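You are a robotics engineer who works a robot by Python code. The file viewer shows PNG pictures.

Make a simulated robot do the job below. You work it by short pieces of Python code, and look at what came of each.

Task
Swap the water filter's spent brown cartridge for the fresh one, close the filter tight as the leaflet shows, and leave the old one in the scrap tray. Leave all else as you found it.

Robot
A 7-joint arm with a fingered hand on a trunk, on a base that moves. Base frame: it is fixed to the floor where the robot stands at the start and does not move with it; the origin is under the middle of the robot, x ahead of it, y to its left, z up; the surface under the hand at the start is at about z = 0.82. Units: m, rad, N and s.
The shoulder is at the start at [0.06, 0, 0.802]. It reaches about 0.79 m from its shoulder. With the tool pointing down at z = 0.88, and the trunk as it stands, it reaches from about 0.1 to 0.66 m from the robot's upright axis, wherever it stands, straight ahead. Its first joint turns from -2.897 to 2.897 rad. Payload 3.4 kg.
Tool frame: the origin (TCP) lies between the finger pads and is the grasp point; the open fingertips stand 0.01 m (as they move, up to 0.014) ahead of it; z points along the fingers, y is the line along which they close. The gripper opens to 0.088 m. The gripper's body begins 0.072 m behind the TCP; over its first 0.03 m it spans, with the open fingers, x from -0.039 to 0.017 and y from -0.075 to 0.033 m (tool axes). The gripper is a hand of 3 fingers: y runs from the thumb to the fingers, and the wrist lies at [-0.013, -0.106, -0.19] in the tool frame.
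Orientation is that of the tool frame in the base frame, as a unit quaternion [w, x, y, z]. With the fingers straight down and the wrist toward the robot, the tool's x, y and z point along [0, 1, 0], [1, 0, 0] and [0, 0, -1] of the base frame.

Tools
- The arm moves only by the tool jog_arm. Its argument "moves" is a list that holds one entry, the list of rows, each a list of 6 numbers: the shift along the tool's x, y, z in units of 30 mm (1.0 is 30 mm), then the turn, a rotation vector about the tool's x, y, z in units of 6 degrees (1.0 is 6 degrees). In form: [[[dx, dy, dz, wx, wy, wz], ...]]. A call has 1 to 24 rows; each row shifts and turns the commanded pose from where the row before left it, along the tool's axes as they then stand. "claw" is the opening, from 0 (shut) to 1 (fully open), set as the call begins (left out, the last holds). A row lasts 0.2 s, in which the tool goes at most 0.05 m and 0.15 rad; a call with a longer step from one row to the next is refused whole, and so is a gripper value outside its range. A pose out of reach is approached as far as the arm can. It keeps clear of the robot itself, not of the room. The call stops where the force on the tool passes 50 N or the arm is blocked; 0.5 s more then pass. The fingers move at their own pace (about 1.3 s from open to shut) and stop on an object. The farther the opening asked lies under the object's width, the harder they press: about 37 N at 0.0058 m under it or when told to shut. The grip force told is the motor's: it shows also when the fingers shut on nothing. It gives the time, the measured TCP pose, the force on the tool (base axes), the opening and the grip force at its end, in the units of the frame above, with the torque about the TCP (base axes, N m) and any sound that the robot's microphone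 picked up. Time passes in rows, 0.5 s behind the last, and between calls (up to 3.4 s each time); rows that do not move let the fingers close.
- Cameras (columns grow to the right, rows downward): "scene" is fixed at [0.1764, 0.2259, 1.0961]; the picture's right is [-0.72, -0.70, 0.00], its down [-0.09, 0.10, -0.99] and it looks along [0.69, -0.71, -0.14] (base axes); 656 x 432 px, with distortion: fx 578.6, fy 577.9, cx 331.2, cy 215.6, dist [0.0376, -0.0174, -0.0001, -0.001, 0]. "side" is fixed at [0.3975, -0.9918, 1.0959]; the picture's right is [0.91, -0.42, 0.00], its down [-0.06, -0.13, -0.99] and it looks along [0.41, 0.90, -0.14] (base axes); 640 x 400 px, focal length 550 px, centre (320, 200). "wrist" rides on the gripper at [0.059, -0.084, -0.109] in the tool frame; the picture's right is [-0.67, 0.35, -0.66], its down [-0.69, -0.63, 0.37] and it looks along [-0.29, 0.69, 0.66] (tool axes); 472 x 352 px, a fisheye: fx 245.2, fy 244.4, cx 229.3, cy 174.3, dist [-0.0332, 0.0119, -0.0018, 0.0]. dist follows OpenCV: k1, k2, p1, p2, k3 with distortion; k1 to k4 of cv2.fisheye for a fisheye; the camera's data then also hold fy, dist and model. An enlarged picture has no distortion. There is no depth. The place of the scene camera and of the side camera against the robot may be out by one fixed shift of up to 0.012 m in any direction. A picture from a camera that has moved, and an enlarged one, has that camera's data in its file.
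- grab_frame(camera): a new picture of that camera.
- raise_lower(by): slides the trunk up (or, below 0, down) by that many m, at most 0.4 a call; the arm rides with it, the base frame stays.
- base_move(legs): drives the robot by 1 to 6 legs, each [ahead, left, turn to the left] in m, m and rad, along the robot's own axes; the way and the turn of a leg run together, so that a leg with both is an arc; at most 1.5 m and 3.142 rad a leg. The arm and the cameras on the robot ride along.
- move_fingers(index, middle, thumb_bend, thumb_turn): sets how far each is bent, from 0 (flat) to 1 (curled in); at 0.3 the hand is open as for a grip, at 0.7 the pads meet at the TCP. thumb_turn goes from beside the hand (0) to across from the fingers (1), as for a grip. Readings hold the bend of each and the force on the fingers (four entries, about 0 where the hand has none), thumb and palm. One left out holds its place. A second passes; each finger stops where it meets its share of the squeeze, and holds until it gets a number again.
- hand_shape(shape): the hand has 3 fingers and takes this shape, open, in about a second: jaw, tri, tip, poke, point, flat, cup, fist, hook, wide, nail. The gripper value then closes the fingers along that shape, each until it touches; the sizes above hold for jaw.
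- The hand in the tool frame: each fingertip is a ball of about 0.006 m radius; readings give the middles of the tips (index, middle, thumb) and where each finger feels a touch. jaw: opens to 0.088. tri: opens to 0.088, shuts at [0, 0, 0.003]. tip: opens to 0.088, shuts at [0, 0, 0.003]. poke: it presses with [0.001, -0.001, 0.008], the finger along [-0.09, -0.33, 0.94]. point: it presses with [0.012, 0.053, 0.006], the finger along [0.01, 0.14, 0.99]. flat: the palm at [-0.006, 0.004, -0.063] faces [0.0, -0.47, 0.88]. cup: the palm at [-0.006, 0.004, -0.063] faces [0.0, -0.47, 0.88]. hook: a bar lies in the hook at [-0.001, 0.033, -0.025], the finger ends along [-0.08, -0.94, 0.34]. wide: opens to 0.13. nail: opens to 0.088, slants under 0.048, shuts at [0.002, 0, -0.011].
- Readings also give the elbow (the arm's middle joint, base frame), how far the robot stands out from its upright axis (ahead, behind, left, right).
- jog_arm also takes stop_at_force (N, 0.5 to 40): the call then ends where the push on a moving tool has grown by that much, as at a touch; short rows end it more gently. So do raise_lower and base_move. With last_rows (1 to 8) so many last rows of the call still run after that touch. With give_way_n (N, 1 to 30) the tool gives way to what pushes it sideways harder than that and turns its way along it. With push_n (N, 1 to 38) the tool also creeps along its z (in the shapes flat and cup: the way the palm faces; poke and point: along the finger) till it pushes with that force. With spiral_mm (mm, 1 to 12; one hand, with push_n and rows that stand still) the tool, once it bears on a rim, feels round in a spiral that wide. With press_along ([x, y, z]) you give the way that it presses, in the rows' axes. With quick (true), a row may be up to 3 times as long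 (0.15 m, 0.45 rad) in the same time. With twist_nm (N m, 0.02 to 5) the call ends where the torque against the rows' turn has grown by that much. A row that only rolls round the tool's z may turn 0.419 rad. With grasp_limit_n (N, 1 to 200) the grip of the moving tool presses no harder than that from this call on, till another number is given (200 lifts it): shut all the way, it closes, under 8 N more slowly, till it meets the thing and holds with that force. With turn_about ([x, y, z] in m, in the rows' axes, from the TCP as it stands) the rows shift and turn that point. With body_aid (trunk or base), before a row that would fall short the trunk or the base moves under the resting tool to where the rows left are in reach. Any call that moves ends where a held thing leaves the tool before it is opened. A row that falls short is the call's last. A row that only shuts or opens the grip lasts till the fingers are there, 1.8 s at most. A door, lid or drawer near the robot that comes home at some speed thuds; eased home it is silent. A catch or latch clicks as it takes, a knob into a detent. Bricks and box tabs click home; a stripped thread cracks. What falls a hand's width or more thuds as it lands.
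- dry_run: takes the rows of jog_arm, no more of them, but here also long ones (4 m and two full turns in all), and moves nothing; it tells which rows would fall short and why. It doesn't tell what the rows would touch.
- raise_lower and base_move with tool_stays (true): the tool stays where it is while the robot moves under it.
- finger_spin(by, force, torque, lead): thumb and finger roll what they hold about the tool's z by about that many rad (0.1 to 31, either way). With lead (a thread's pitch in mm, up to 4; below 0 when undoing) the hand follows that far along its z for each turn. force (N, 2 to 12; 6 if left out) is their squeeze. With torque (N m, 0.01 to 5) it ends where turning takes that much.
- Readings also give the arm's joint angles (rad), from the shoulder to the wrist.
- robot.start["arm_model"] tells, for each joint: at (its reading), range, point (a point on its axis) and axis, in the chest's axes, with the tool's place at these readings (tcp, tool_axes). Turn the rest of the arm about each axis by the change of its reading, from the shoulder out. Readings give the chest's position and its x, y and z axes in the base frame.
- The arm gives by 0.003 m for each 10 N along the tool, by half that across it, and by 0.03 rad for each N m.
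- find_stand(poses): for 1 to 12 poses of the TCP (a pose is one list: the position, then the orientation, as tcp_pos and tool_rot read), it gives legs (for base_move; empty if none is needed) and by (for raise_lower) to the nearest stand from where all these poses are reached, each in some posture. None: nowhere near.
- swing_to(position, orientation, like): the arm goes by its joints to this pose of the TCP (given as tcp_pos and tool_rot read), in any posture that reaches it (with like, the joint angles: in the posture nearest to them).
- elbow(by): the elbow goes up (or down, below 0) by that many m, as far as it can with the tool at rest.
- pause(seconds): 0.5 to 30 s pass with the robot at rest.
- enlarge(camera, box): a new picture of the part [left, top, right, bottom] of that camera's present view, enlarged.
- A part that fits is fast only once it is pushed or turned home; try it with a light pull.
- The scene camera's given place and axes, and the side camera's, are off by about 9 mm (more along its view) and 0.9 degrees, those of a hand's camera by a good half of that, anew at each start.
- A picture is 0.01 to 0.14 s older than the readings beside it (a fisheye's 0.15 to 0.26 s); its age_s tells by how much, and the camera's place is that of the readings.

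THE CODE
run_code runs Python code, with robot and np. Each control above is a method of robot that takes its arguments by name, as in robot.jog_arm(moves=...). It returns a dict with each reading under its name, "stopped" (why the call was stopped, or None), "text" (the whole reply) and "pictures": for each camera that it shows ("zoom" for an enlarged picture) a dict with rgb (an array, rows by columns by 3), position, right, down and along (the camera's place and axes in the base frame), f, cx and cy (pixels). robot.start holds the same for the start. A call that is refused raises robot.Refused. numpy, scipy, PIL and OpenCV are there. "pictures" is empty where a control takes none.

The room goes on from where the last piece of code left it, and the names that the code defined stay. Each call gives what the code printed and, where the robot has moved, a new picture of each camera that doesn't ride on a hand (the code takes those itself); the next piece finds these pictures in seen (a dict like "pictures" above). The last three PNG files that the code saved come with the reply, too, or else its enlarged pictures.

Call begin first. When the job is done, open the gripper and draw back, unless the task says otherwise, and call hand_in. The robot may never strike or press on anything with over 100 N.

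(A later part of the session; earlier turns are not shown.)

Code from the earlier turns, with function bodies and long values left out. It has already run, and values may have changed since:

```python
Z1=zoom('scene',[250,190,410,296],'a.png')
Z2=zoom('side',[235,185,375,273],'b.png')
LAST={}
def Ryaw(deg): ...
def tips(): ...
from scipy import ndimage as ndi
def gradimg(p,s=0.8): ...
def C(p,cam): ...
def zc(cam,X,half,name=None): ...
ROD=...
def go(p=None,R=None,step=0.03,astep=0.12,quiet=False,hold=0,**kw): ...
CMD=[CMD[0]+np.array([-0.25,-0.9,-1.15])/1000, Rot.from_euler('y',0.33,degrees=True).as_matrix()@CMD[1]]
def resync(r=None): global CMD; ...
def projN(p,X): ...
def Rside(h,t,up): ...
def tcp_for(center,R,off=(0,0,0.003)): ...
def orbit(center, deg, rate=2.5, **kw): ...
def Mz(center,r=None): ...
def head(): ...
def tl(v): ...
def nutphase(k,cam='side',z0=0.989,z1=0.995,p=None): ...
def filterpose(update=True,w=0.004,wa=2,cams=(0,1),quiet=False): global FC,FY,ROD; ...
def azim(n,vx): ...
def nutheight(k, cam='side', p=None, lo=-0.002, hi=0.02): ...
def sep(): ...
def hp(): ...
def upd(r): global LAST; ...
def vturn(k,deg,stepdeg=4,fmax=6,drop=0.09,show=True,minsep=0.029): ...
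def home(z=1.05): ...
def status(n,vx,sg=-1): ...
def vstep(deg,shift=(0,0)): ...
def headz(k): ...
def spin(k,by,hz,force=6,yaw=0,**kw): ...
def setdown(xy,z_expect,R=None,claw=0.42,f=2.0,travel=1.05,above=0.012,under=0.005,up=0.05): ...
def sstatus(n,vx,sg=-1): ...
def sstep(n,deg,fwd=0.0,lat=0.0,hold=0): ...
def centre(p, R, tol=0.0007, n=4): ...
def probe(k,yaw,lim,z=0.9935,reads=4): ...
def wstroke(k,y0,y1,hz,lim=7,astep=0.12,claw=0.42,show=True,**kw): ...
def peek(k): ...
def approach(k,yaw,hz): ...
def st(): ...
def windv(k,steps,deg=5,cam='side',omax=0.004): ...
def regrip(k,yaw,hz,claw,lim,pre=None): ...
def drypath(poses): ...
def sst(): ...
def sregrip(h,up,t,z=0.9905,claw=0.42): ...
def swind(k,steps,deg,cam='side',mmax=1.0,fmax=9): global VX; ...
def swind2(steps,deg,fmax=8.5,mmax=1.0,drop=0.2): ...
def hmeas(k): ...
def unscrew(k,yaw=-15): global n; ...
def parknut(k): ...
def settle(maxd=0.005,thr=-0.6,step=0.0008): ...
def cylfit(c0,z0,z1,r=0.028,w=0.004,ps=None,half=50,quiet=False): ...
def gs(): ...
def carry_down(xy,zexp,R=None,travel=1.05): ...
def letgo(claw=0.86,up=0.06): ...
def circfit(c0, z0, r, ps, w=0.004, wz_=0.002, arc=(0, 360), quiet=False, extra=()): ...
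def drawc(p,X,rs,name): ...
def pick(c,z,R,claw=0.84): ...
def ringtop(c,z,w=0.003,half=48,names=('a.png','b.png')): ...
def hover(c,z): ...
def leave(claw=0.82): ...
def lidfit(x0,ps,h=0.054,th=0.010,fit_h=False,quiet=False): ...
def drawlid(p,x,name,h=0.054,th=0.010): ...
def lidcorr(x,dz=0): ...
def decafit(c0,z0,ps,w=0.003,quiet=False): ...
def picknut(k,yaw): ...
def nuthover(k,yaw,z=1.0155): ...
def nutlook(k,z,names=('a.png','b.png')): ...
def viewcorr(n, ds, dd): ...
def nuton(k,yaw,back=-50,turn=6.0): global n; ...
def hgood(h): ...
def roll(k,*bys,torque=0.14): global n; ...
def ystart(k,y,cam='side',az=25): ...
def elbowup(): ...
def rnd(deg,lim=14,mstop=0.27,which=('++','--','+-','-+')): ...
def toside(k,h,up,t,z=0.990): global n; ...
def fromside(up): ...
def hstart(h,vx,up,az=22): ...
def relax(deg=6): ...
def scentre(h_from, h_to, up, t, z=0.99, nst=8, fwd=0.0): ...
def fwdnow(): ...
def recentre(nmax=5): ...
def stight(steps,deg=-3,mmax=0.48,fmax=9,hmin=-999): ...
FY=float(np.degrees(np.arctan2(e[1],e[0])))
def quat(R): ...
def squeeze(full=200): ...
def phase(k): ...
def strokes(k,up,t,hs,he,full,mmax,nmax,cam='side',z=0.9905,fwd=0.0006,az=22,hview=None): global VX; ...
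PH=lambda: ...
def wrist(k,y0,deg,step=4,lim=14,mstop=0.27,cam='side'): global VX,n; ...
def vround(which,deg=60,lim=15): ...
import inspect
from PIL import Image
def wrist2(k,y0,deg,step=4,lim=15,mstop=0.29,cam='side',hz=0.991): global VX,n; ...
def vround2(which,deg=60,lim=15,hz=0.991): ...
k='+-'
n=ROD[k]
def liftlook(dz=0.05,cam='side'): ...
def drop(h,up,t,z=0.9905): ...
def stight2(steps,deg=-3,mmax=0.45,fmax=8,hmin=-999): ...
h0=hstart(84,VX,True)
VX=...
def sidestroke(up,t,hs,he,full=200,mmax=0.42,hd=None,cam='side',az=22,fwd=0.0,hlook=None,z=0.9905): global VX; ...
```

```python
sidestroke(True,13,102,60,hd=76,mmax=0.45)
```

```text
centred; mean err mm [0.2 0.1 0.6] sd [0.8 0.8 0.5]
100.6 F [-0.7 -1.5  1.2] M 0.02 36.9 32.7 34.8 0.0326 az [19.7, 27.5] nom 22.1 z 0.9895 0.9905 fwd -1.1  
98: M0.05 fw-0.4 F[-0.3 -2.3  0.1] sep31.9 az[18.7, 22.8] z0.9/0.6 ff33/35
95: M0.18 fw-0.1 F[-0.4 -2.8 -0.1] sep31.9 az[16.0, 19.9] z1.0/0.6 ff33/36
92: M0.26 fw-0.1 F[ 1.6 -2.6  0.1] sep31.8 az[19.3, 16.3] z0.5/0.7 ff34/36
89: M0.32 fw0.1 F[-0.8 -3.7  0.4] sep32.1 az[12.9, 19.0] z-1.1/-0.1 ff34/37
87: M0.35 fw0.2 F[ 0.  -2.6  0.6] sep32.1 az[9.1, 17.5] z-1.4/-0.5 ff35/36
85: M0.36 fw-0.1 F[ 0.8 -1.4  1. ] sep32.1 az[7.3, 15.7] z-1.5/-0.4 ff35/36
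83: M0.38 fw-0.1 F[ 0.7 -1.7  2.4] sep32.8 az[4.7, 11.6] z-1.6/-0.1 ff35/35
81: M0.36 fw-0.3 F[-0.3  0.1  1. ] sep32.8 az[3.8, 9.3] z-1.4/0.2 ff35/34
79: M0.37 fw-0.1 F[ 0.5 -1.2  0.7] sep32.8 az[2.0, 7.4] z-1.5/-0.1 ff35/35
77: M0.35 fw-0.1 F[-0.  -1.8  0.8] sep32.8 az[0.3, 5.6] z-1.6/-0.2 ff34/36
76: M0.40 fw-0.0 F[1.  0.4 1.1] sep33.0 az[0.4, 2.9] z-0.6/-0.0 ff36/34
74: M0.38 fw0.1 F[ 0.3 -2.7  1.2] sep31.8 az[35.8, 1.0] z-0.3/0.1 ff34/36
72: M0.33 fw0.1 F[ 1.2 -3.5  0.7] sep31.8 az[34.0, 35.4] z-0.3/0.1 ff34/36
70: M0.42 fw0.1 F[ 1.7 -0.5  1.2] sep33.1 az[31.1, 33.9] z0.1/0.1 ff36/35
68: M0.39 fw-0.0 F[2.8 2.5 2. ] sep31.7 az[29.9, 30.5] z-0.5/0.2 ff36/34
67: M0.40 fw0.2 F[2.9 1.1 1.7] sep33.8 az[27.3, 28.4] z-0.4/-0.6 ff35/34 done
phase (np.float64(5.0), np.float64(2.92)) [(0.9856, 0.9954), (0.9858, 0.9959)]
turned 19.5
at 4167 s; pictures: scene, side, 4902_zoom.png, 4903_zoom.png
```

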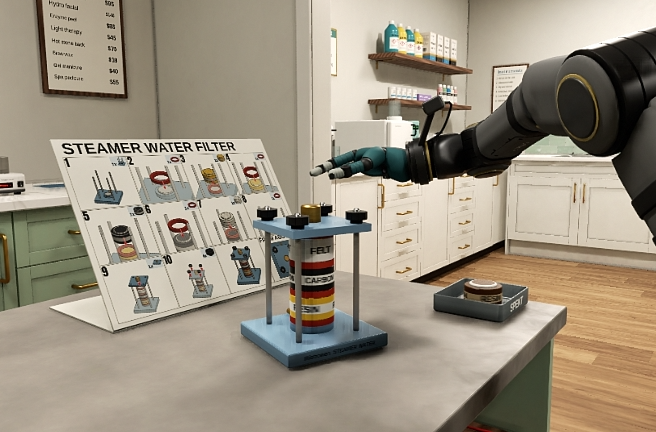

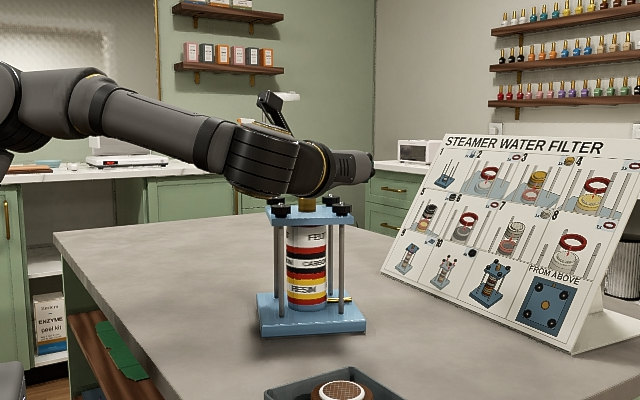

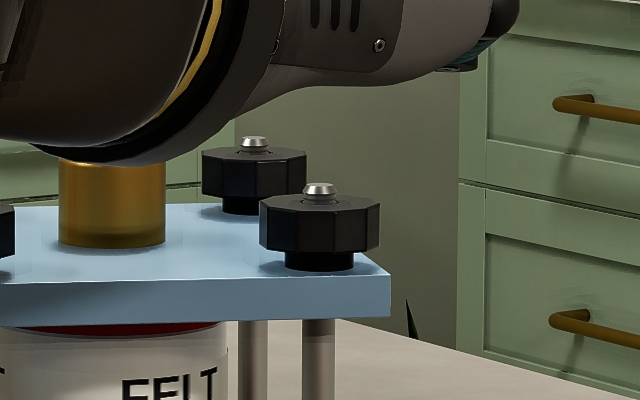

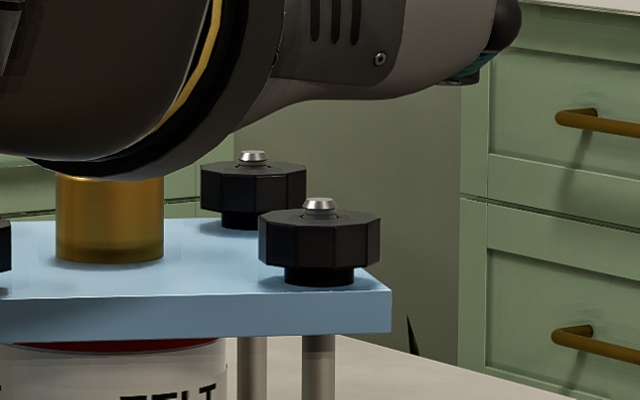

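```python
resync(); go(CMD[0]+[0,0,-0.02],quiet=True); fromside(True)
filterpose(w=0.002,wa=1)
for kk in ROD: print(kk,nutphase(kk,'side'),nutphase(kk,'scene'),nutheight(kk))
k='++'; n=ROD[k]
for h in (-80,-103,-110,-116,-122):
    Rg=Rside(h,13,False); Rm=Rside(-75,50,False); Ra=Rside(-80,13,False)
    print(h,drypath([(np.array([0.64,-0.25,1.06]),Ryaw(-20)),(tcp_for([n[0]-0.02,n[1],1.05],Rm),Rm),(tcp_for([*n,1.025],Ra),Ra),(tcp_for([*n,0.99],Ra),Ra),(tcp_for([*n,0.99],Rg),Rg)])[:300])
```

```text
!! ['out of reach, approached as far as the arm can: row 1']
filter [ 0.7057 -0.2786] -15.12 score 76.9 shift mm [ 0.01 -0.03]
-- (np.float64(0.0), np.float64(3.05)) (np.float64(35.0), np.float64(2.95)) [(0.9858, 0.9957), (0.9859, 0.9958)]
-+ (np.float64(19.0), np.float64(2.05)) (np.float64(17.5), np.float64(3.22)) [(0.9858, 0.9959), (0.9872, 0.9959)]
+- (np.float64(5.0), np.float64(2.86)) (np.float64(5.0), np.float64(1.79)) [(0.9855, 0.9955), (0.9858, 0.9959)]
++ (np.float64(30.0), np.float64(2.91)) (np.float64(31.5), np.float64(2.97)) [(0.9858, 0.9958), (0.9863, 0.996)]
-80 every row is in reach
fingertips at the last pose, as now bent (base frame): [[0.782, -0.246, 0.99], [0.747, -0.21, 1.007], [0.732, -0.253, 0.991]]
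-103 every row is in reach
fingertips at the last pose, as now bent (base frame): [[0.782, -0.256, 0.99], [0.763, -0.209, 1.007], [0.732, -0.242, 0.991]]
-110 every row is in reach
fingertips at the last pose, as now bent (base frame): [[0.781, -0.259, 0.99], [0.768, -0.21, 1.007], [0.733, -0.239, 0.991]]
-116 would fall short: row 5 (row 5: the arm is stretched; short by 0.001 m and 0.14 rad; no clear posture reaches the last pose from here; it does with the base 0.1 m ahead and 0.0 to the left; it does with the tool turned by [0.297, -0.227, 0.367] rad about the base axes; with body_aid the robot looks 
-122 would fall short: row 5 (row 5: the arm is stretched; short by 0.001 m and 0.244 rad; no clear posture reaches the last pose from here; it does with the base 0.1 m ahead and 0.0 to the left; it does with the tool turned by [-0.07, -0.105, 0.506] rad about the base axes; with body_aid the robot looks
at 4177 s; pictures: scene, side, 4923_zoom.png, 4924_zoom.png, 4925_zoom.png
```

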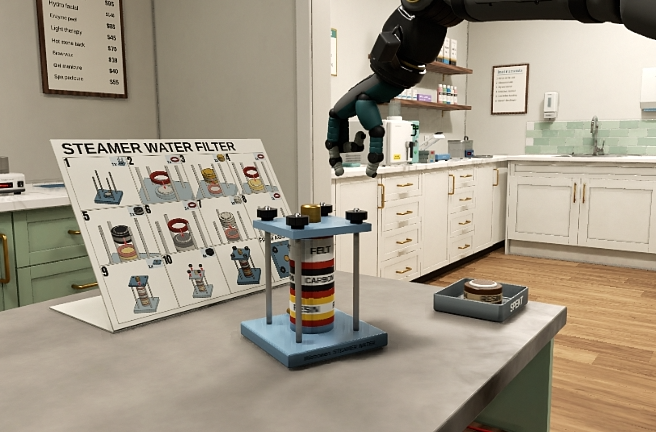

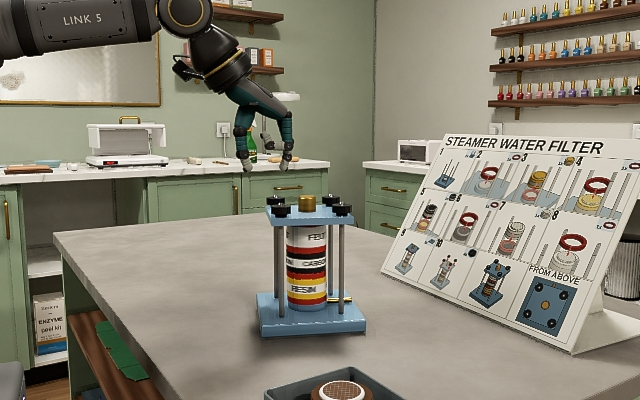

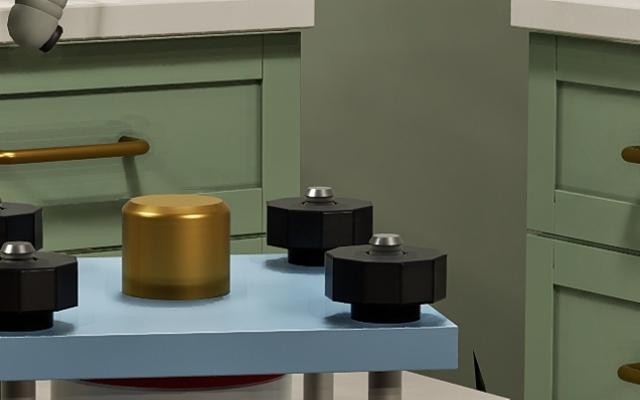

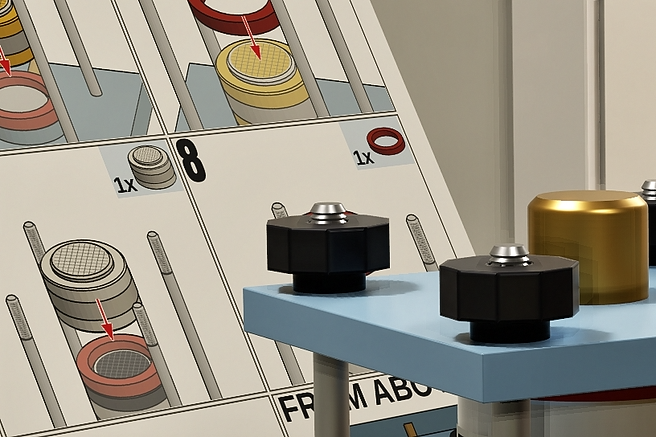

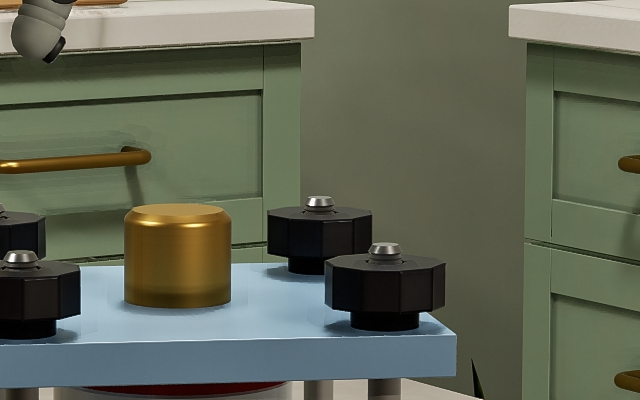

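```python
k='++'; n=ROD[k]; VX=30.5
toside(k,-92,False,13)
scentre(head(),-79,False,13,z=0.9905,nst=6,fwd=0.0)
print(head(),fwdnow(),LAST['joint angles'],LAST['ft_force'],LAST['finger forces'])
_=zc('side',[*n,0.995],70); _=zc('scene',[*n,0.995],70)
w=robot.grab_frame(camera='wrist')['pictures']['wrist']
```

```text
at ++ -91.9 [-0.916, 0.85, -0.951, 1.143, -0.768, 1.002, 0.171] [0.3477, -0.1046, 1.0586]
centred; mean err mm [ 0.8 -0.2 -0.1] sd [0.7 0.6 0.3]
-79.02832532664215 -0.0005966071045677864 [-1.094, 0.696, -1.059, 1.457, -0.946, 0.698, 0.279] [-0.4, -0.9, 0.0] [0.1, 0.0, 0.0, 0.0, 0.0, 0.0]
at 4198 s; pictures: scene, side, 4963_zoom.png, 4964_zoom.png
```

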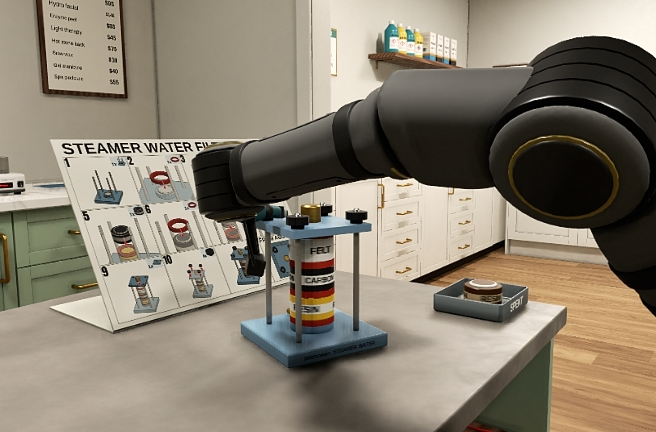

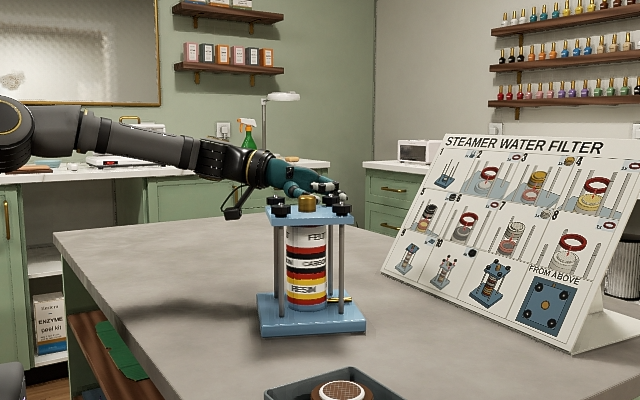

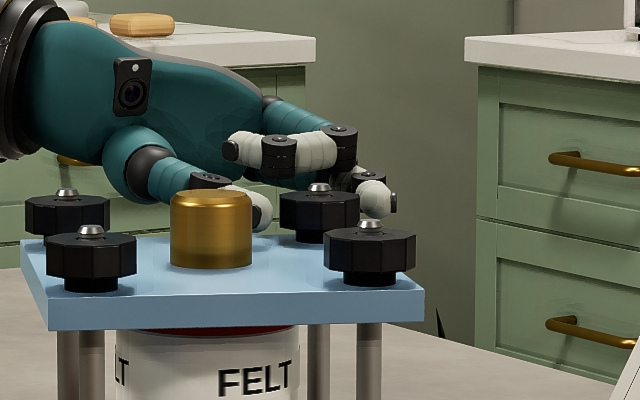

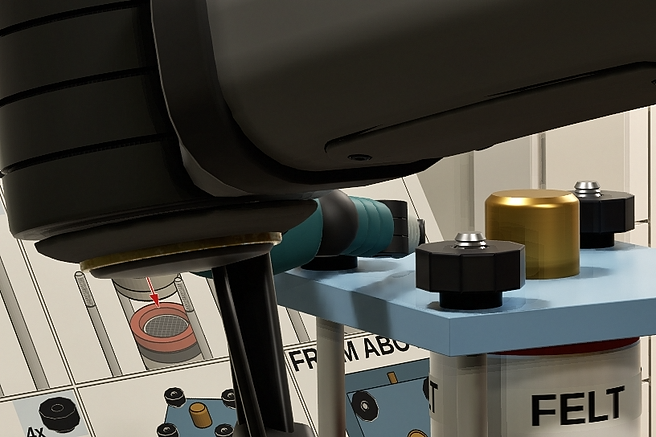

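```python
r=orbit(n,5.5,rate=2,stop_at_force=3); print(r['stopped'],head(),LAST['ft_force'],LAST['finger forces'])
if not r['stopped']:
    scentre(head(),-73.5,False,13,z=0.9905,nst=6,fwd=0.0)
    if squeeze(200):
        why=stight2(18,mmax=0.43,hmin=-106); relax(6)
    v0=VX; print(nutphase(k,'side')); VX=liftlook(0.04); print('turned',(v0-VX+6)%36-6)
```

```text
None -73.37213802375062 [-0.7, -0.5, 0.7] [0.1, 0.1, 0.0, 0.0, 0.0, 0.0]
centred; mean err mm [-1.1 -1.5 -0.7] sd [0. 0. 0.]
-73.4 F [-0.2 -1.5  1.6] M -0.14 37.5 33.4 35.1 0.0335 az [22.1, 21.5] nom 22.1 z 0.9907 0.992 fwd -0.1  
-76: M0.18 fw0.8 F[-0.2 -1.3  0.8] sep32.4 az[18.3, 19.4] z1.3/2.0 ff34/36
-79: M0.06 fw0.9 F[-0.  -2.9 -1. ] sep32.4 az[28.0, 3.7] z2.7/3.4 ff32/33
-82: M0.12 fw-2.6 F[ 0.5  0.2 -2.1] sep32.4 az[25.9, 36.0] z2.7/3.3 ff34/31
-85: M0.23 fw-2.8 F[ 0.3 -0.3 -4.3] sep32.1 az[23.1, 34.2] z2.8/3.4 ff35/32
-88: M0.28 fw-2.5 F[ 1.   0.4 -5.1] sep31.3 az[22.7, 31.2] z2.3/3.5 ff37/33
-91: M0.32 fw-2.5 F[ 0.2  0.9 -5.7] sep31.4 az[24.7, 24.0] z1.3/3.1 ff38/32
-92: M0.36 fw-3.6 F[-0.   1.  -6.1] sep31.4 az[23.7, 21.1] z1.3/3.0 ff39/33
-94: M0.39 fw-3.9 F[ 1.   2.6 -7.5] sep31.4 az[22.8, 19.1] z1.1/2.8 ff40/34 off centre
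(np.float64(30.0), np.float64(2.95))
phase (np.float64(29.5), np.float64(3.09)) [(0.9858, 0.996), (0.9863, 0.996)]
turned 1.0
at 4219 s; pictures: scene, side, 4993_zoom.png, 4995_zoom.png, 4996_zoom.png
```

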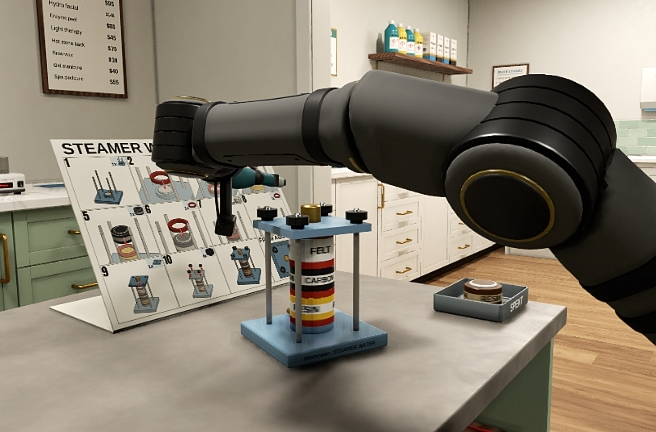

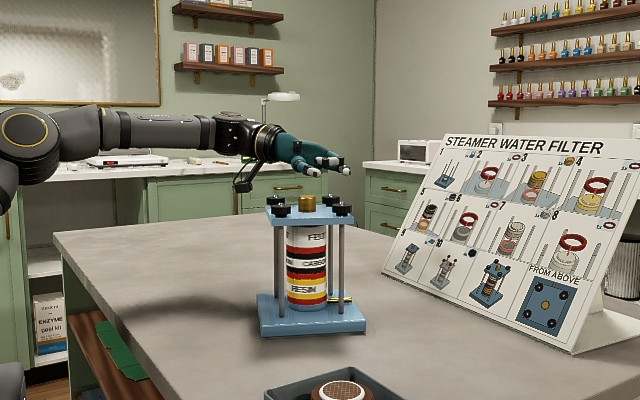

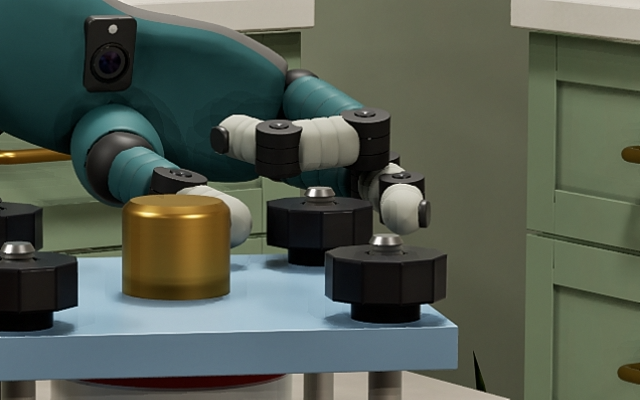

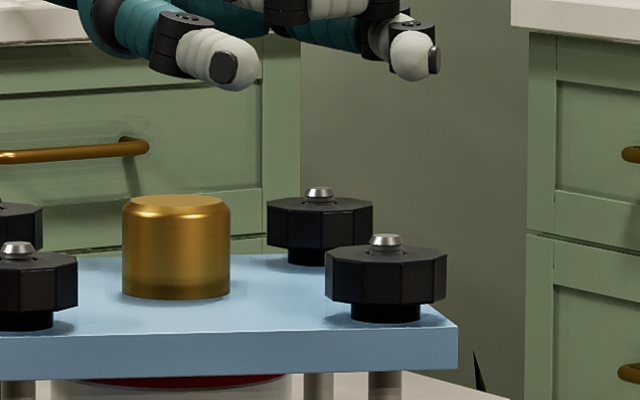

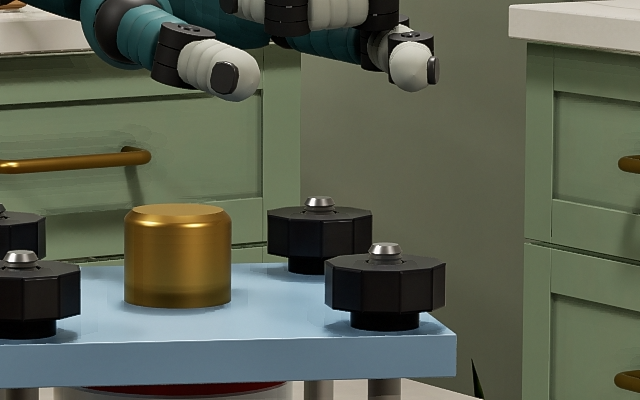

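```python
resync(); go(CMD[0]+[0,0,-0.01],quiet=True); fromside(False)
filterpose(w=0.002,wa=1)
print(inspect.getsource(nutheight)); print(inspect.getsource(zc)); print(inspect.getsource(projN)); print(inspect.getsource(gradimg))
import os,glob
print(os.getcwd(),len(glob.glob('*.png')),sorted(glob.glob('*.png'),key=os.path.getmtime)[:60])
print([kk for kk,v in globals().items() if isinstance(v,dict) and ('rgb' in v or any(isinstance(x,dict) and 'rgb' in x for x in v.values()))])
```

```text
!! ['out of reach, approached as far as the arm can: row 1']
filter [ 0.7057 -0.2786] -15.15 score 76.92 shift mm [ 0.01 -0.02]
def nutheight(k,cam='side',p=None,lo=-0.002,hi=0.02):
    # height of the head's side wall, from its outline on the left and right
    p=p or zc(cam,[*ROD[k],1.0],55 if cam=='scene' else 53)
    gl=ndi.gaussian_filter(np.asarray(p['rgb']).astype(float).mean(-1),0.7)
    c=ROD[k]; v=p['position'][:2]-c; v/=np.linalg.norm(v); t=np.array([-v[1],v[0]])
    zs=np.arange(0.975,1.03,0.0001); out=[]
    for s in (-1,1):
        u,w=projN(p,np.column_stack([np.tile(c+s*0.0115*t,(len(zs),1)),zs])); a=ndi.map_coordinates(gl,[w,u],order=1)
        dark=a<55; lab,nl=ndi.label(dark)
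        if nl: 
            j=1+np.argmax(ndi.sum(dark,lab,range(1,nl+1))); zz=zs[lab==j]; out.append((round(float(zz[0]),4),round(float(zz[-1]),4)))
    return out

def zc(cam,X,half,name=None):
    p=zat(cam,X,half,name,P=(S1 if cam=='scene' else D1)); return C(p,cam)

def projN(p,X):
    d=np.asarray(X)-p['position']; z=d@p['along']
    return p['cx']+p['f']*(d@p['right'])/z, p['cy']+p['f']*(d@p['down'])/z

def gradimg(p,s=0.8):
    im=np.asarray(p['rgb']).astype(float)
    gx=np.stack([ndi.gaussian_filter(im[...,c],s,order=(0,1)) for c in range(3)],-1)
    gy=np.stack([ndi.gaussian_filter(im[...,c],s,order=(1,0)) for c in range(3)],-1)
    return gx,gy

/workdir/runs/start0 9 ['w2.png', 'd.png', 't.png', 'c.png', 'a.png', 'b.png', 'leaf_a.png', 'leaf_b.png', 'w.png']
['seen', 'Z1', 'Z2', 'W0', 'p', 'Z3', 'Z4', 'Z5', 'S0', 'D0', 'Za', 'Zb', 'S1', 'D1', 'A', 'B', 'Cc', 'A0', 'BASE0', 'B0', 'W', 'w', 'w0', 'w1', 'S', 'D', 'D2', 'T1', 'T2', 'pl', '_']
at 4227 s; pictures: scene, side, 5005_zoom.png, 5006_zoom.png
```

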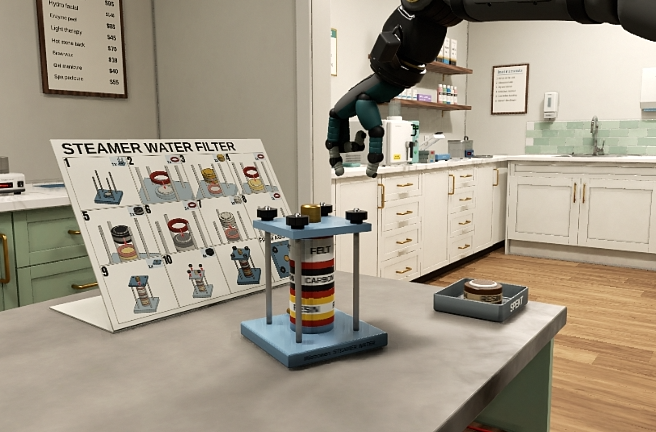

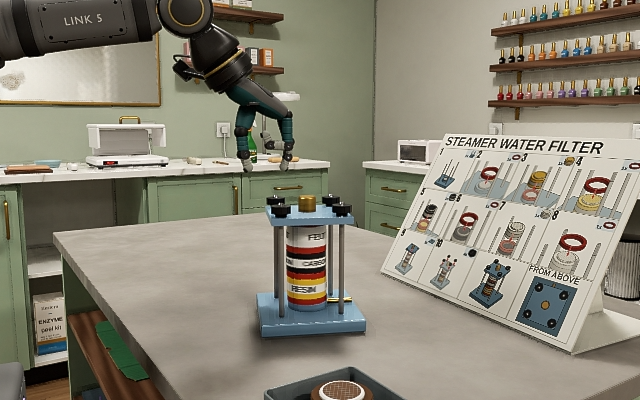

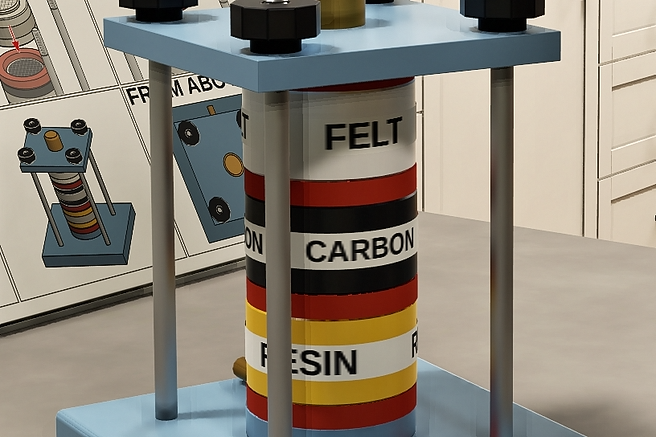

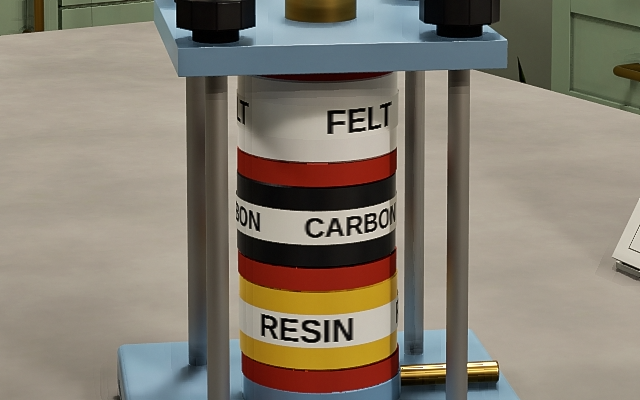

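```python
names=['Z1','Z2','Z3','Z4','Z5','Za','Zb','A','B','Cc','A0','BASE0','B0','S','D','D2','T1','T2']
tiles=[]
import cv2
for nm in names:
    v=globals()[nm]
    if 'rgb' not in v: print(nm,'keys',list(v.keys())); continue
    im=np.ascontiguousarray(np.asarray(v['rgb'])).astype(np.uint8); print(nm,im.shape,round(float(v['f'])),np.round(v['position'],3))
    t=cv2.resize(im,(320,210)); cv2.putText(t,nm,(5,20),0,0.7,(255,0,0),2); tiles.append(t)
while len(tiles)%5: tiles.append(np.zeros_like(tiles[0]))
Image.fromarray(np.vstack([np.hstack(tiles[i:i+5]) for i in range(0,len(tiles),5)])).save('sheet.png')
```

```text
Z1 (437, 656, 3) 2375 [0.176 0.226 1.096]
Z2 (400, 640, 3) 2498 [ 0.398 -0.992  1.096]
Z3 (437, 656, 3) 1728 [0.176 0.226 1.096]
Z4 (400, 640, 3) 1598 [ 0.398 -0.992  1.096]
Z5 (437, 656, 3) 2110 [0.176 0.226 1.096]
Za (437, 656, 3) 3453 [0.176 0.226 1.096]
Zb (400, 640, 3) 3281 [ 0.398 -0.992  1.096]
A (437, 656, 3) 2111 [0.178 0.24  1.088]
B (400, 640, 3) 2035 [ 0.401 -0.996  1.108]
Cc (400, 640, 3) 3281 [ 0.401 -0.996  1.108]
A0 (437, 656, 3) 3451 [0.178 0.24  1.088]
BASE0 (400, 640, 3) 1954 [ 0.401 -0.996  1.108]
B0 (400, 640, 3) 3318 [ 0.401 -0.996  1.108]
S (432, 656, 3) 579 [0.178 0.24  1.088]
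D (400, 640, 3) 550 [ 0.401 -0.996  1.108]
D2 (400, 640, 3) 2198 [ 0.401 -0.996  1.108]
T1 (437, 656, 3) 2937 [0.178 0.24  1.088]
T2 (400, 640, 3) 1758 [ 0.401 -0.996  1.108]
at 4227 s; pictures: sheet.png
```

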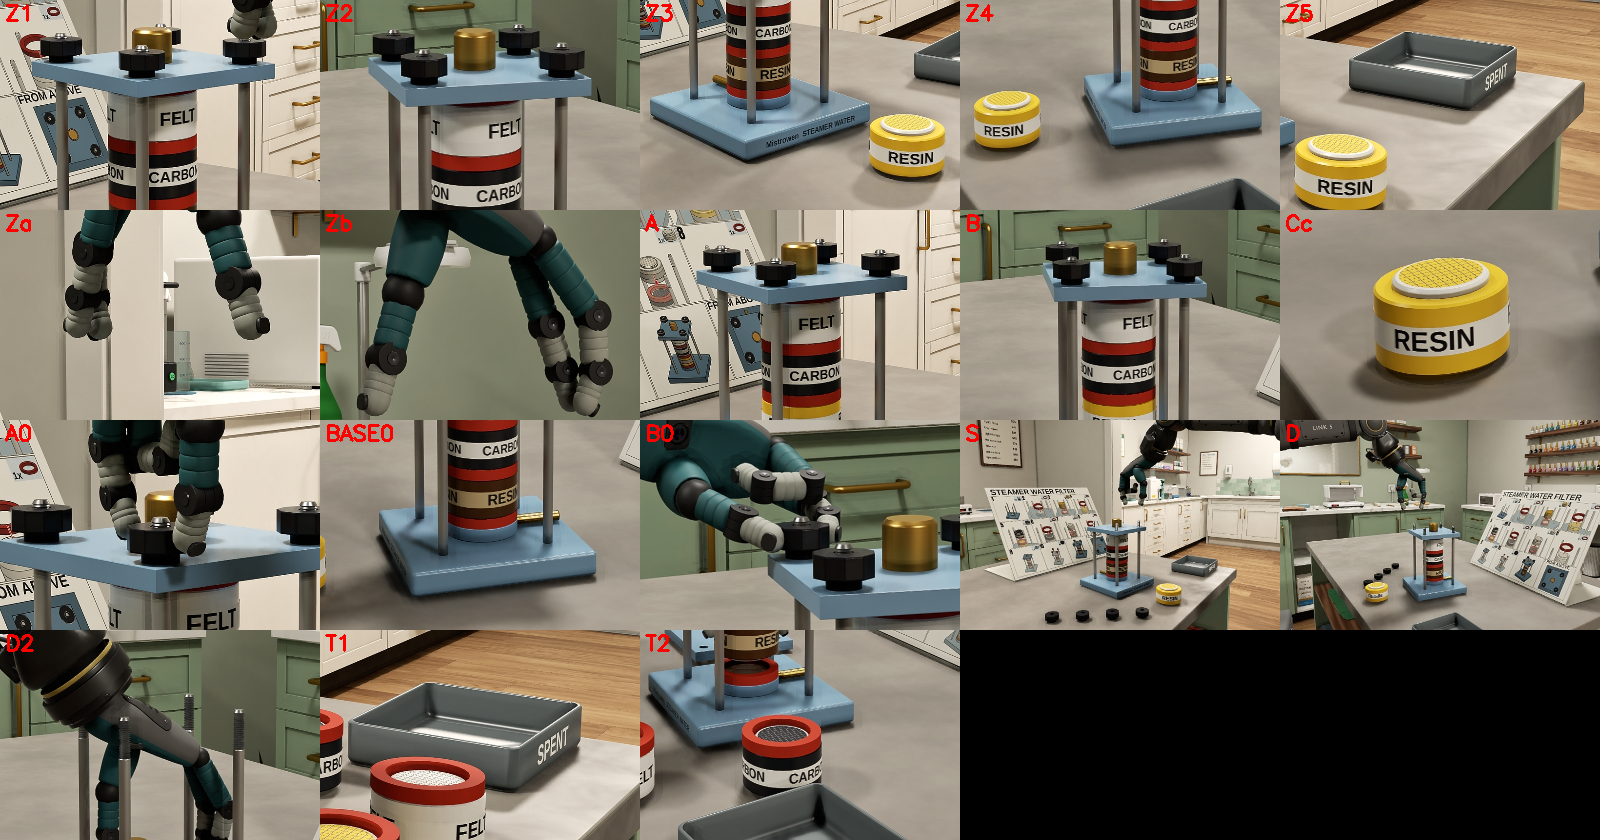

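```python
def protr(p,c,ph):
    gl=ndi.gaussian_filter((np.asarray(p['rgb']).astype(float).mean(-1)),0.6)
    v=p['position'][:2]-c; v/=np.linalg.norm(v); t=np.array([-v[1],v[0]])
    V=np.array([0.014*np.array([np.cos(np.radians(ph+36*i)),np.sin(np.radians(ph+36*i))]) for i in range(11)])
    P=np.concatenate([np.linspace(V[i],V[i+1],24,endpoint=False) for i in range(10)])
    res=[]
    for s in (-1,1):
        sel=P[(P@v>0)&(s*(P@t)>0.0092)&(s*(P@t)<0.0122)]
        zs=np.arange(0.9835,0.9885,0.00002); prof=[]
        for z in zs:
            u,w=projN(p,np.column_stack([c+sel,np.full(len(sel),z)])); prof.append(ndi.map_coordinates(gl,[w,u],order=1).mean())
        d=-np.gradient(ndi.gaussian_filter1d(np.array(prof),4)); i=np.argmax(d); m=d>0.5*d[i]; lab,_=ndi.label(m); m=lab==lab[i]
        res.append(float((zs[m]*d[m]).sum()/d[m].sum()))
    zs=np.arange(0.9975,1.0035,0.00002); prof=[]
    for z in zs:
        X=np.array([[*(c+a*t),z] for a in np.linspace(-0.001,0.001,7)]); u,w=projN(p,X); prof.append(ndi.map_coordinates(gl,[w,u],order=1).mean())
    prof=np.array(prof); d=np.gradient(ndi.gaussian_filter1d(prof,4))
    i=np.argmin(np.where(zs>0.9995,d,0)); m=d<0.5*d[i]; lab,_=ndi.label(m); m=lab==lab[i]
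    tip=float((zs[m]*d[m]).sum()/d[m].sum())
    return np.round(np.array(res)*1000,2), round(tip*1000,2), round((tip-np.mean(res))*1000,2)
ROD0={}
for kk in ROD:
    a=np.radians(-6.9); sx,sy=[1 if ch=='+' else -1 for ch in kk]
    ROD0[kk]=np.array([0.6923,-0.2926])+0.042*np.array([sx*np.cos(a)-sy*np.sin(a),sx*np.sin(a)+sy*np.cos(a)])
Zs=C(Z2,'side'); Zc=C(Z1,'scene')
Rsave=dict(ROD)
for kk in Rsave:
    ROD[kk]=ROD0[kk]; ph0=nutphase(kk,'side',p=Zs); ROD[kk]=Rsave[kk]
    print(kk,'orig phase rel',(ph0[0]+6.9)%36,ph0[1],protr(Zs,ROD0[kk],ph0[0]))
for kk in ROD:
    for j in range(2):
        p=zc('side',[*ROD[kk],0.995],53); ph=nutphase(kk,'side',p=p)
        print(kk,'now  phase rel',round((ph[0]-FY)%36,1),protr(p,ROD[kk],ph[0]))
```

```text
-- orig phase rel 7.4 3.0 (array([986.86, 986.89]), 1000.87, np.float64(14.0))
-+ orig phase rel 5.399999999999999 2.62 (array([986.77, 987.08]), 1000.7, np.float64(13.78))
+- orig phase rel 5.899999999999999 3.02 (array([987.06, 987.18]), 1001.1, np.float64(13.98))
++ orig phase rel 6.399999999999999 2.62 (array([987.03, 987.12]), 1001.03, np.float64(13.96))
-- now  phase rel 15.1 (array([986.82, 986.89]), 1000.93, np.float64(14.08))
-- now  phase rel 15.1 (array([986.82, 986.89]), 1000.93, np.float64(14.08))
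-+ now  phase rel 34.1 (array([986.8, 984.9]), 1000.85, np.float64(15.0))
-+ now  phase rel 34.1 (array([986.8, 984.9]), 1000.85, np.float64(15.01))
+- now  phase rel 20.1 (array([986.68, 986.83]), 1001.13, np.float64(14.37))
+- now  phase rel 20.1 (array([986.68, 986.84]), 1001.13, np.float64(14.37))
++ now  phase rel 8.6 (array([986.81, 987.52]), 1001.08, np.float64(13.92))
++ now  phase rel 8.6 (array([986.8 , 987.52]), 1001.08, np.float64(13.92))
at 4227 s; pictures: 5013_zoom.png, 5014_zoom.png, 5015_zoom.png
```

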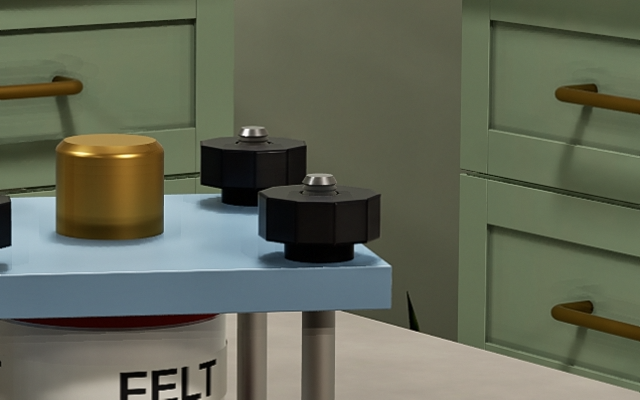

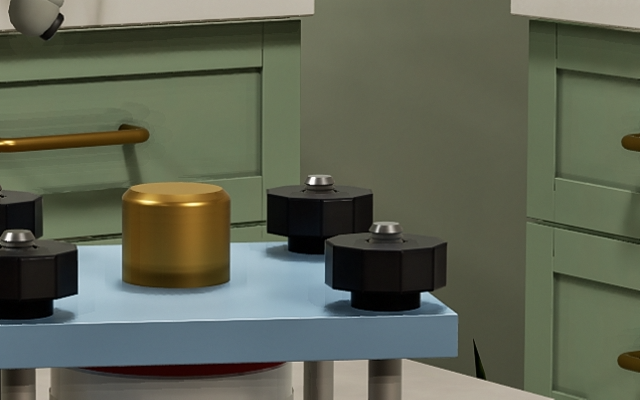

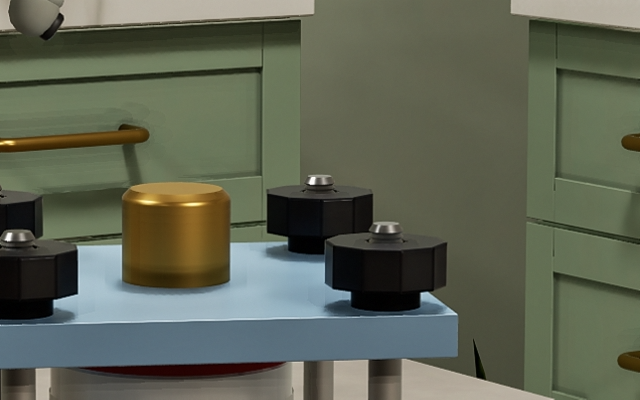

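```python
def slog(steps,deg,mmax,hlim,cam='scene',fmax=8,maxturn=99):
    global VX
    r=LAST; out=[]; ms=[]; why='done'; sg=np.sign(deg); ph=VX; tot=0
    for i in range(steps):
        if r['stopped']: why='stopped'; break
        if sg*(head()+deg-hlim)>0: why='range'; break
        F=tl(LAST['ft_force']); fw=fwdnow()
        if abs(fw)>0.004: why='off centre'; break
        pk=max(ms) if ms else 0
        r=sstep(n,deg if pk<mmax-0.12 else deg*0.6,fwd=float(np.clip(-0.3*fw,-0.0005,0.0005)) if abs(fw)>0.0008 and abs(F[2])<7 else 0,lat=0.0002*F[1] if abs(F[1])>2.5 else 0,hold=0)
        m=-sg*Mz(n); ms.append(m); T=tips(); p2,q=nutphase(k,cam); tot+=(p2-ph+18)%36-18; ph=p2
        out.append('%.0f: M%.2f nut%.1f(%.1f q%.1f) fw%.1f F%s sep%.1f z%.1f/%.1f ff%.0f/%.0f'%(head(),m,tot,p2,q,fw*1000,tl(r['ft_force']),sep()*1000,(T[0,2]-0.99)*1000,(T[2,2]-0.99)*1000,r['finger forces'][0],r['finger forces'][4]))
        if np.linalg.norm(r['ft_force'][:2])>fmax: why='force'; break
        if sep()<0.0309: why='sep'; break
        if abs(tot)>=maxturn: why='turned'; break
        if len(ms)>=4 and max(ms)>0.3 and max(ms[-2:])<max(ms)-0.17 and sg<0: why='drop'; break
        if (len(ms)>1 and min(ms[-2:])>mmax) or m>mmax+0.06: why='torque'; break
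    print('\n'.join(out),why); return why
k='--'; n=ROD[k]; VX=float(nutphase(k,'side')[0]); print(VX,hstart(78,VX,True))
toside(k,58,True,13)
scentre(head(),hstart(78,VX,True),True,13,z=0.9902,nst=6,fwd=0.0)
print(head(),fwdnow(),LAST['joint angles'],LAST['ft_force'],nutphase(k,'scene'))
```

```text
(k, by, hz, force=6, yaw=0, **kw)
0.0 76.0
at -- 58.0 [-1.204, -0.895, -1.381, 2.161, 1.005, 0.154, -0.504] [0.1599, -0.4494, 1.0734]
centred; mean err mm [ 0.2 -0.2  0.1] sd [0.4 0.4 0.7]
75.99026891583955 -0.00012881247857849531 [-1.405, -0.771, -1.66, 1.878, 0.815, 0.67, -0.349] [0.6, -0.2, 0.0] (np.float64(34.5), np.float64(2.12))
at 4250 s; pictures: scene, side, 5016_zoom.png, 5048_zoom.png
```

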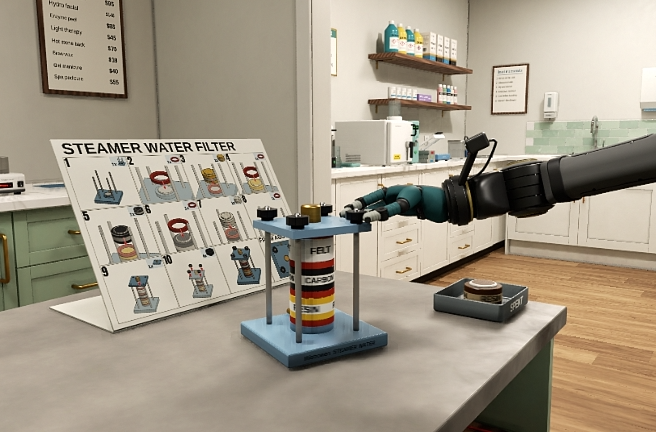

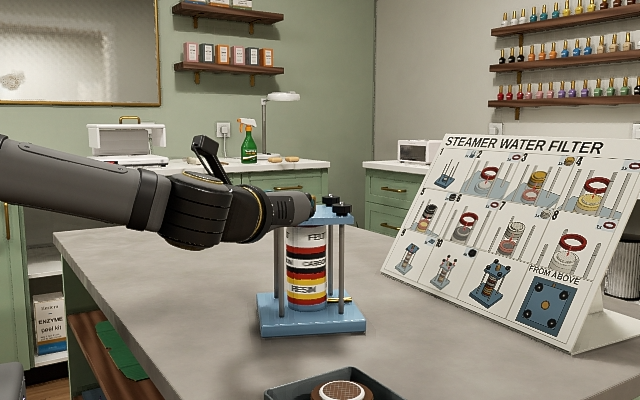

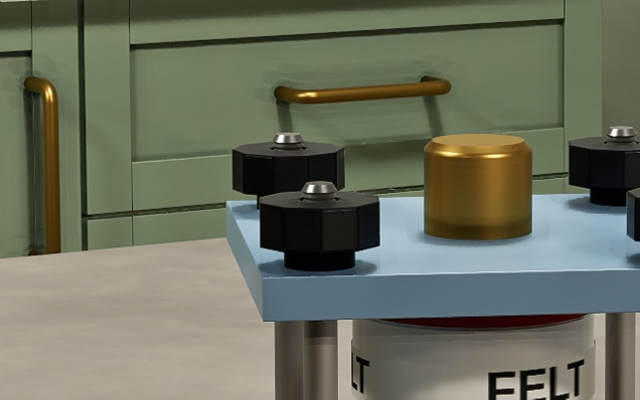

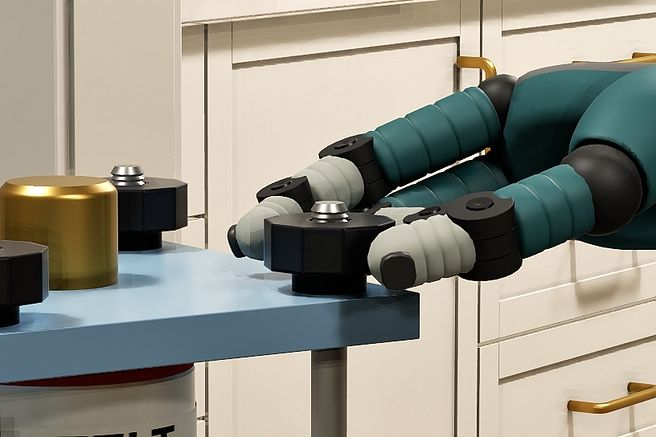

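```python
v0=VX=34.5
if squeeze(200):
    why=slog(16,-3,0.45,42); relax(6)
VX=float(nutphase(k,'scene')[0]); print(v0,'->',VX)
```

```text
76.4 F [ 0.4 -3.4 -0.7] M -0.08 36.8 32.3 35.6 0.0331 az [22.0, 31.7] nom 23.9 z 0.9892 0.9891 fwd -1.4  
74: M0.19 nut1.5(0.0 q1.9) fw-0.6 F[-0.4 -2.9 -0.3] sep32.2 z0.5/0.2 ff34/36
70: M0.09 nut-9.0(25.5 q1.5) fw0.5 F[ 0.2 -1.7  4. ] sep31.7 z1.2/1.4 ff33/33
68: M0.16 nut-2.0(32.5 q1.4) fw2.1 F[ 0.9 -1.   5.2] sep31.0 z1.0/1.2 ff34/31
65: M0.22 nut15.0(13.5 q1.3) fw2.4 F[ 2.6 -0.3  6.5] sep32.6 z0.1/1.5 ff35/31
62: M0.34 nut19.0(17.5 q1.4) fw2.5 F[2.9 0.1 8.6] sep32.6 z-0.1/1.4 ff37/32 force
34.5 -> 35.0
at 4263 s; pictures: scene, side, 5062_zoom.png, 5064_zoom.png, 5068_zoom.png
```

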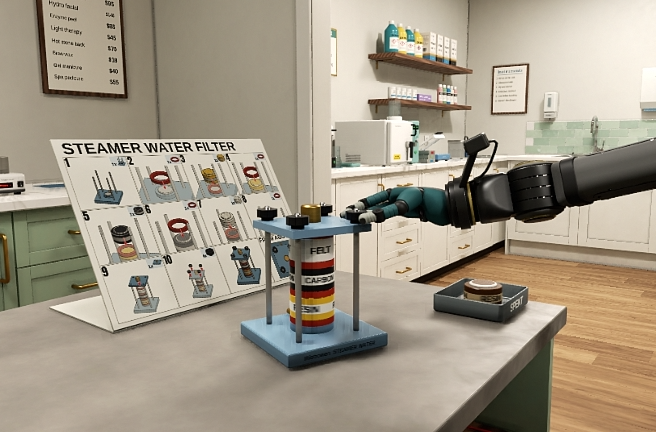

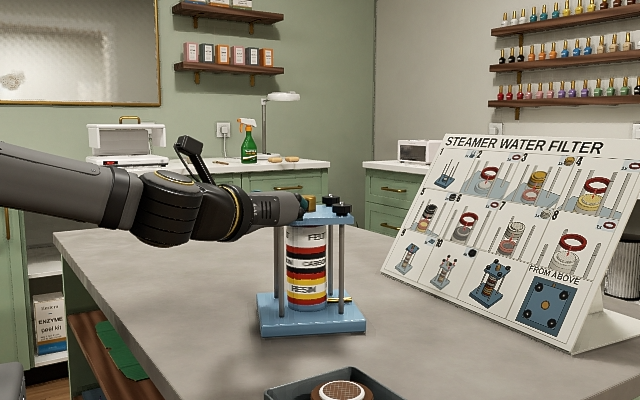

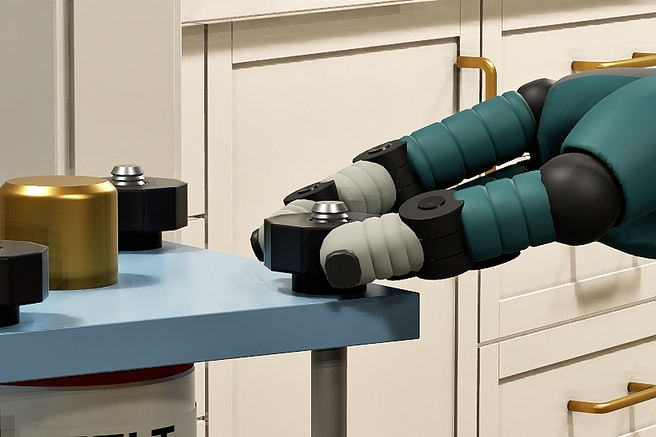

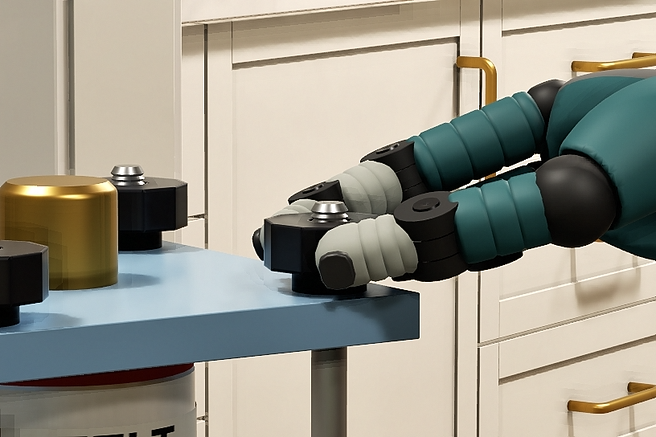

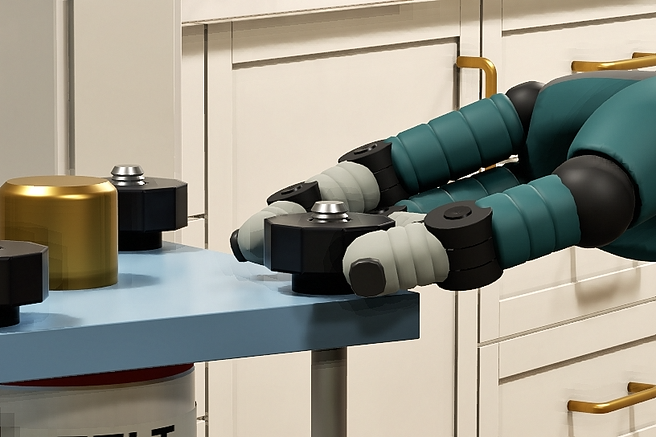

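```python
_np0=nutphase
WIN=[-54,54]
def nutphase(k,cam='side',z0=0.989,z1=0.995,p=None):
    p=p or zc(cam,[*ROD[k],0.997],55 if cam=='scene' else 53)
    im=(np.asarray(p['rgb']).astype(float)/255)**0.5*255; q=dict(p); q['rgb']=im
    gx,gy=gradimg(q,0.9); g=np.sqrt((gx**2).sum(-1))
    c=ROD[k]; v=p['position'][:2]-c; az=np.degrees(np.arctan2(v[1],v[0])); zs=np.linspace(z0,z1,15); out=[]
    phs=np.arange(0,36,0.5)
    for ph in phs:
        s=[]
        for a in ph+36*np.arange(10):
            if WIN[0]<=((a-az+180)%360-180)<WIN[1]:
                X=np.column_stack([np.tile(c+0.014*np.array([np.cos(np.radians(a)),np.sin(np.radians(a))]),(15,1)),zs]); u,w=projN(p,X)
                s.append(min(ndi.map_coordinates(g,[w,u],order=1).mean(),12))
        out.append(np.mean(s))
    out=ndi.gaussian_filter1d(np.array(out),3,mode='wrap')
    return phs[np.argmax(out)],round(out.max()/out.mean(),2)
WIN[:]=[-54,-18]
print(nutphase(k,'scene'))
h0=hstart(70,0.0,True,az=15); print(h0)
scentre(head(),h0,True,13,z=0.9902,nst=6,fwd=0.0)
VX=35.0
if squeeze(200):
    why=slog(12,3,0.5,100,maxturn=14)
    for i in range(2): sstep(n,-3)
    go(claw=0.42,hold=2,quiet=True); resync()
VX=float(nutphase(k,'scene')[0]); print('->',VX)
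```

```text
(np.float64(34.0), np.float64(3.57))
69.0
centred; mean err mm [ 1.3 -6.2  1.9] sd [0.8 0.3 0.9]
squeeze aborted at 19 69.2 F [1.1 1.6 4.6] M -0.0 19.0 19.0 17.0 0.0336 az [25.5, 9.9] nom 16.2 z 0.9889 0.9907 fwd 2.2  
-> 34.0
at 4274 s; pictures: scene, side, 5070_zoom.png, 5085_zoom.png
```

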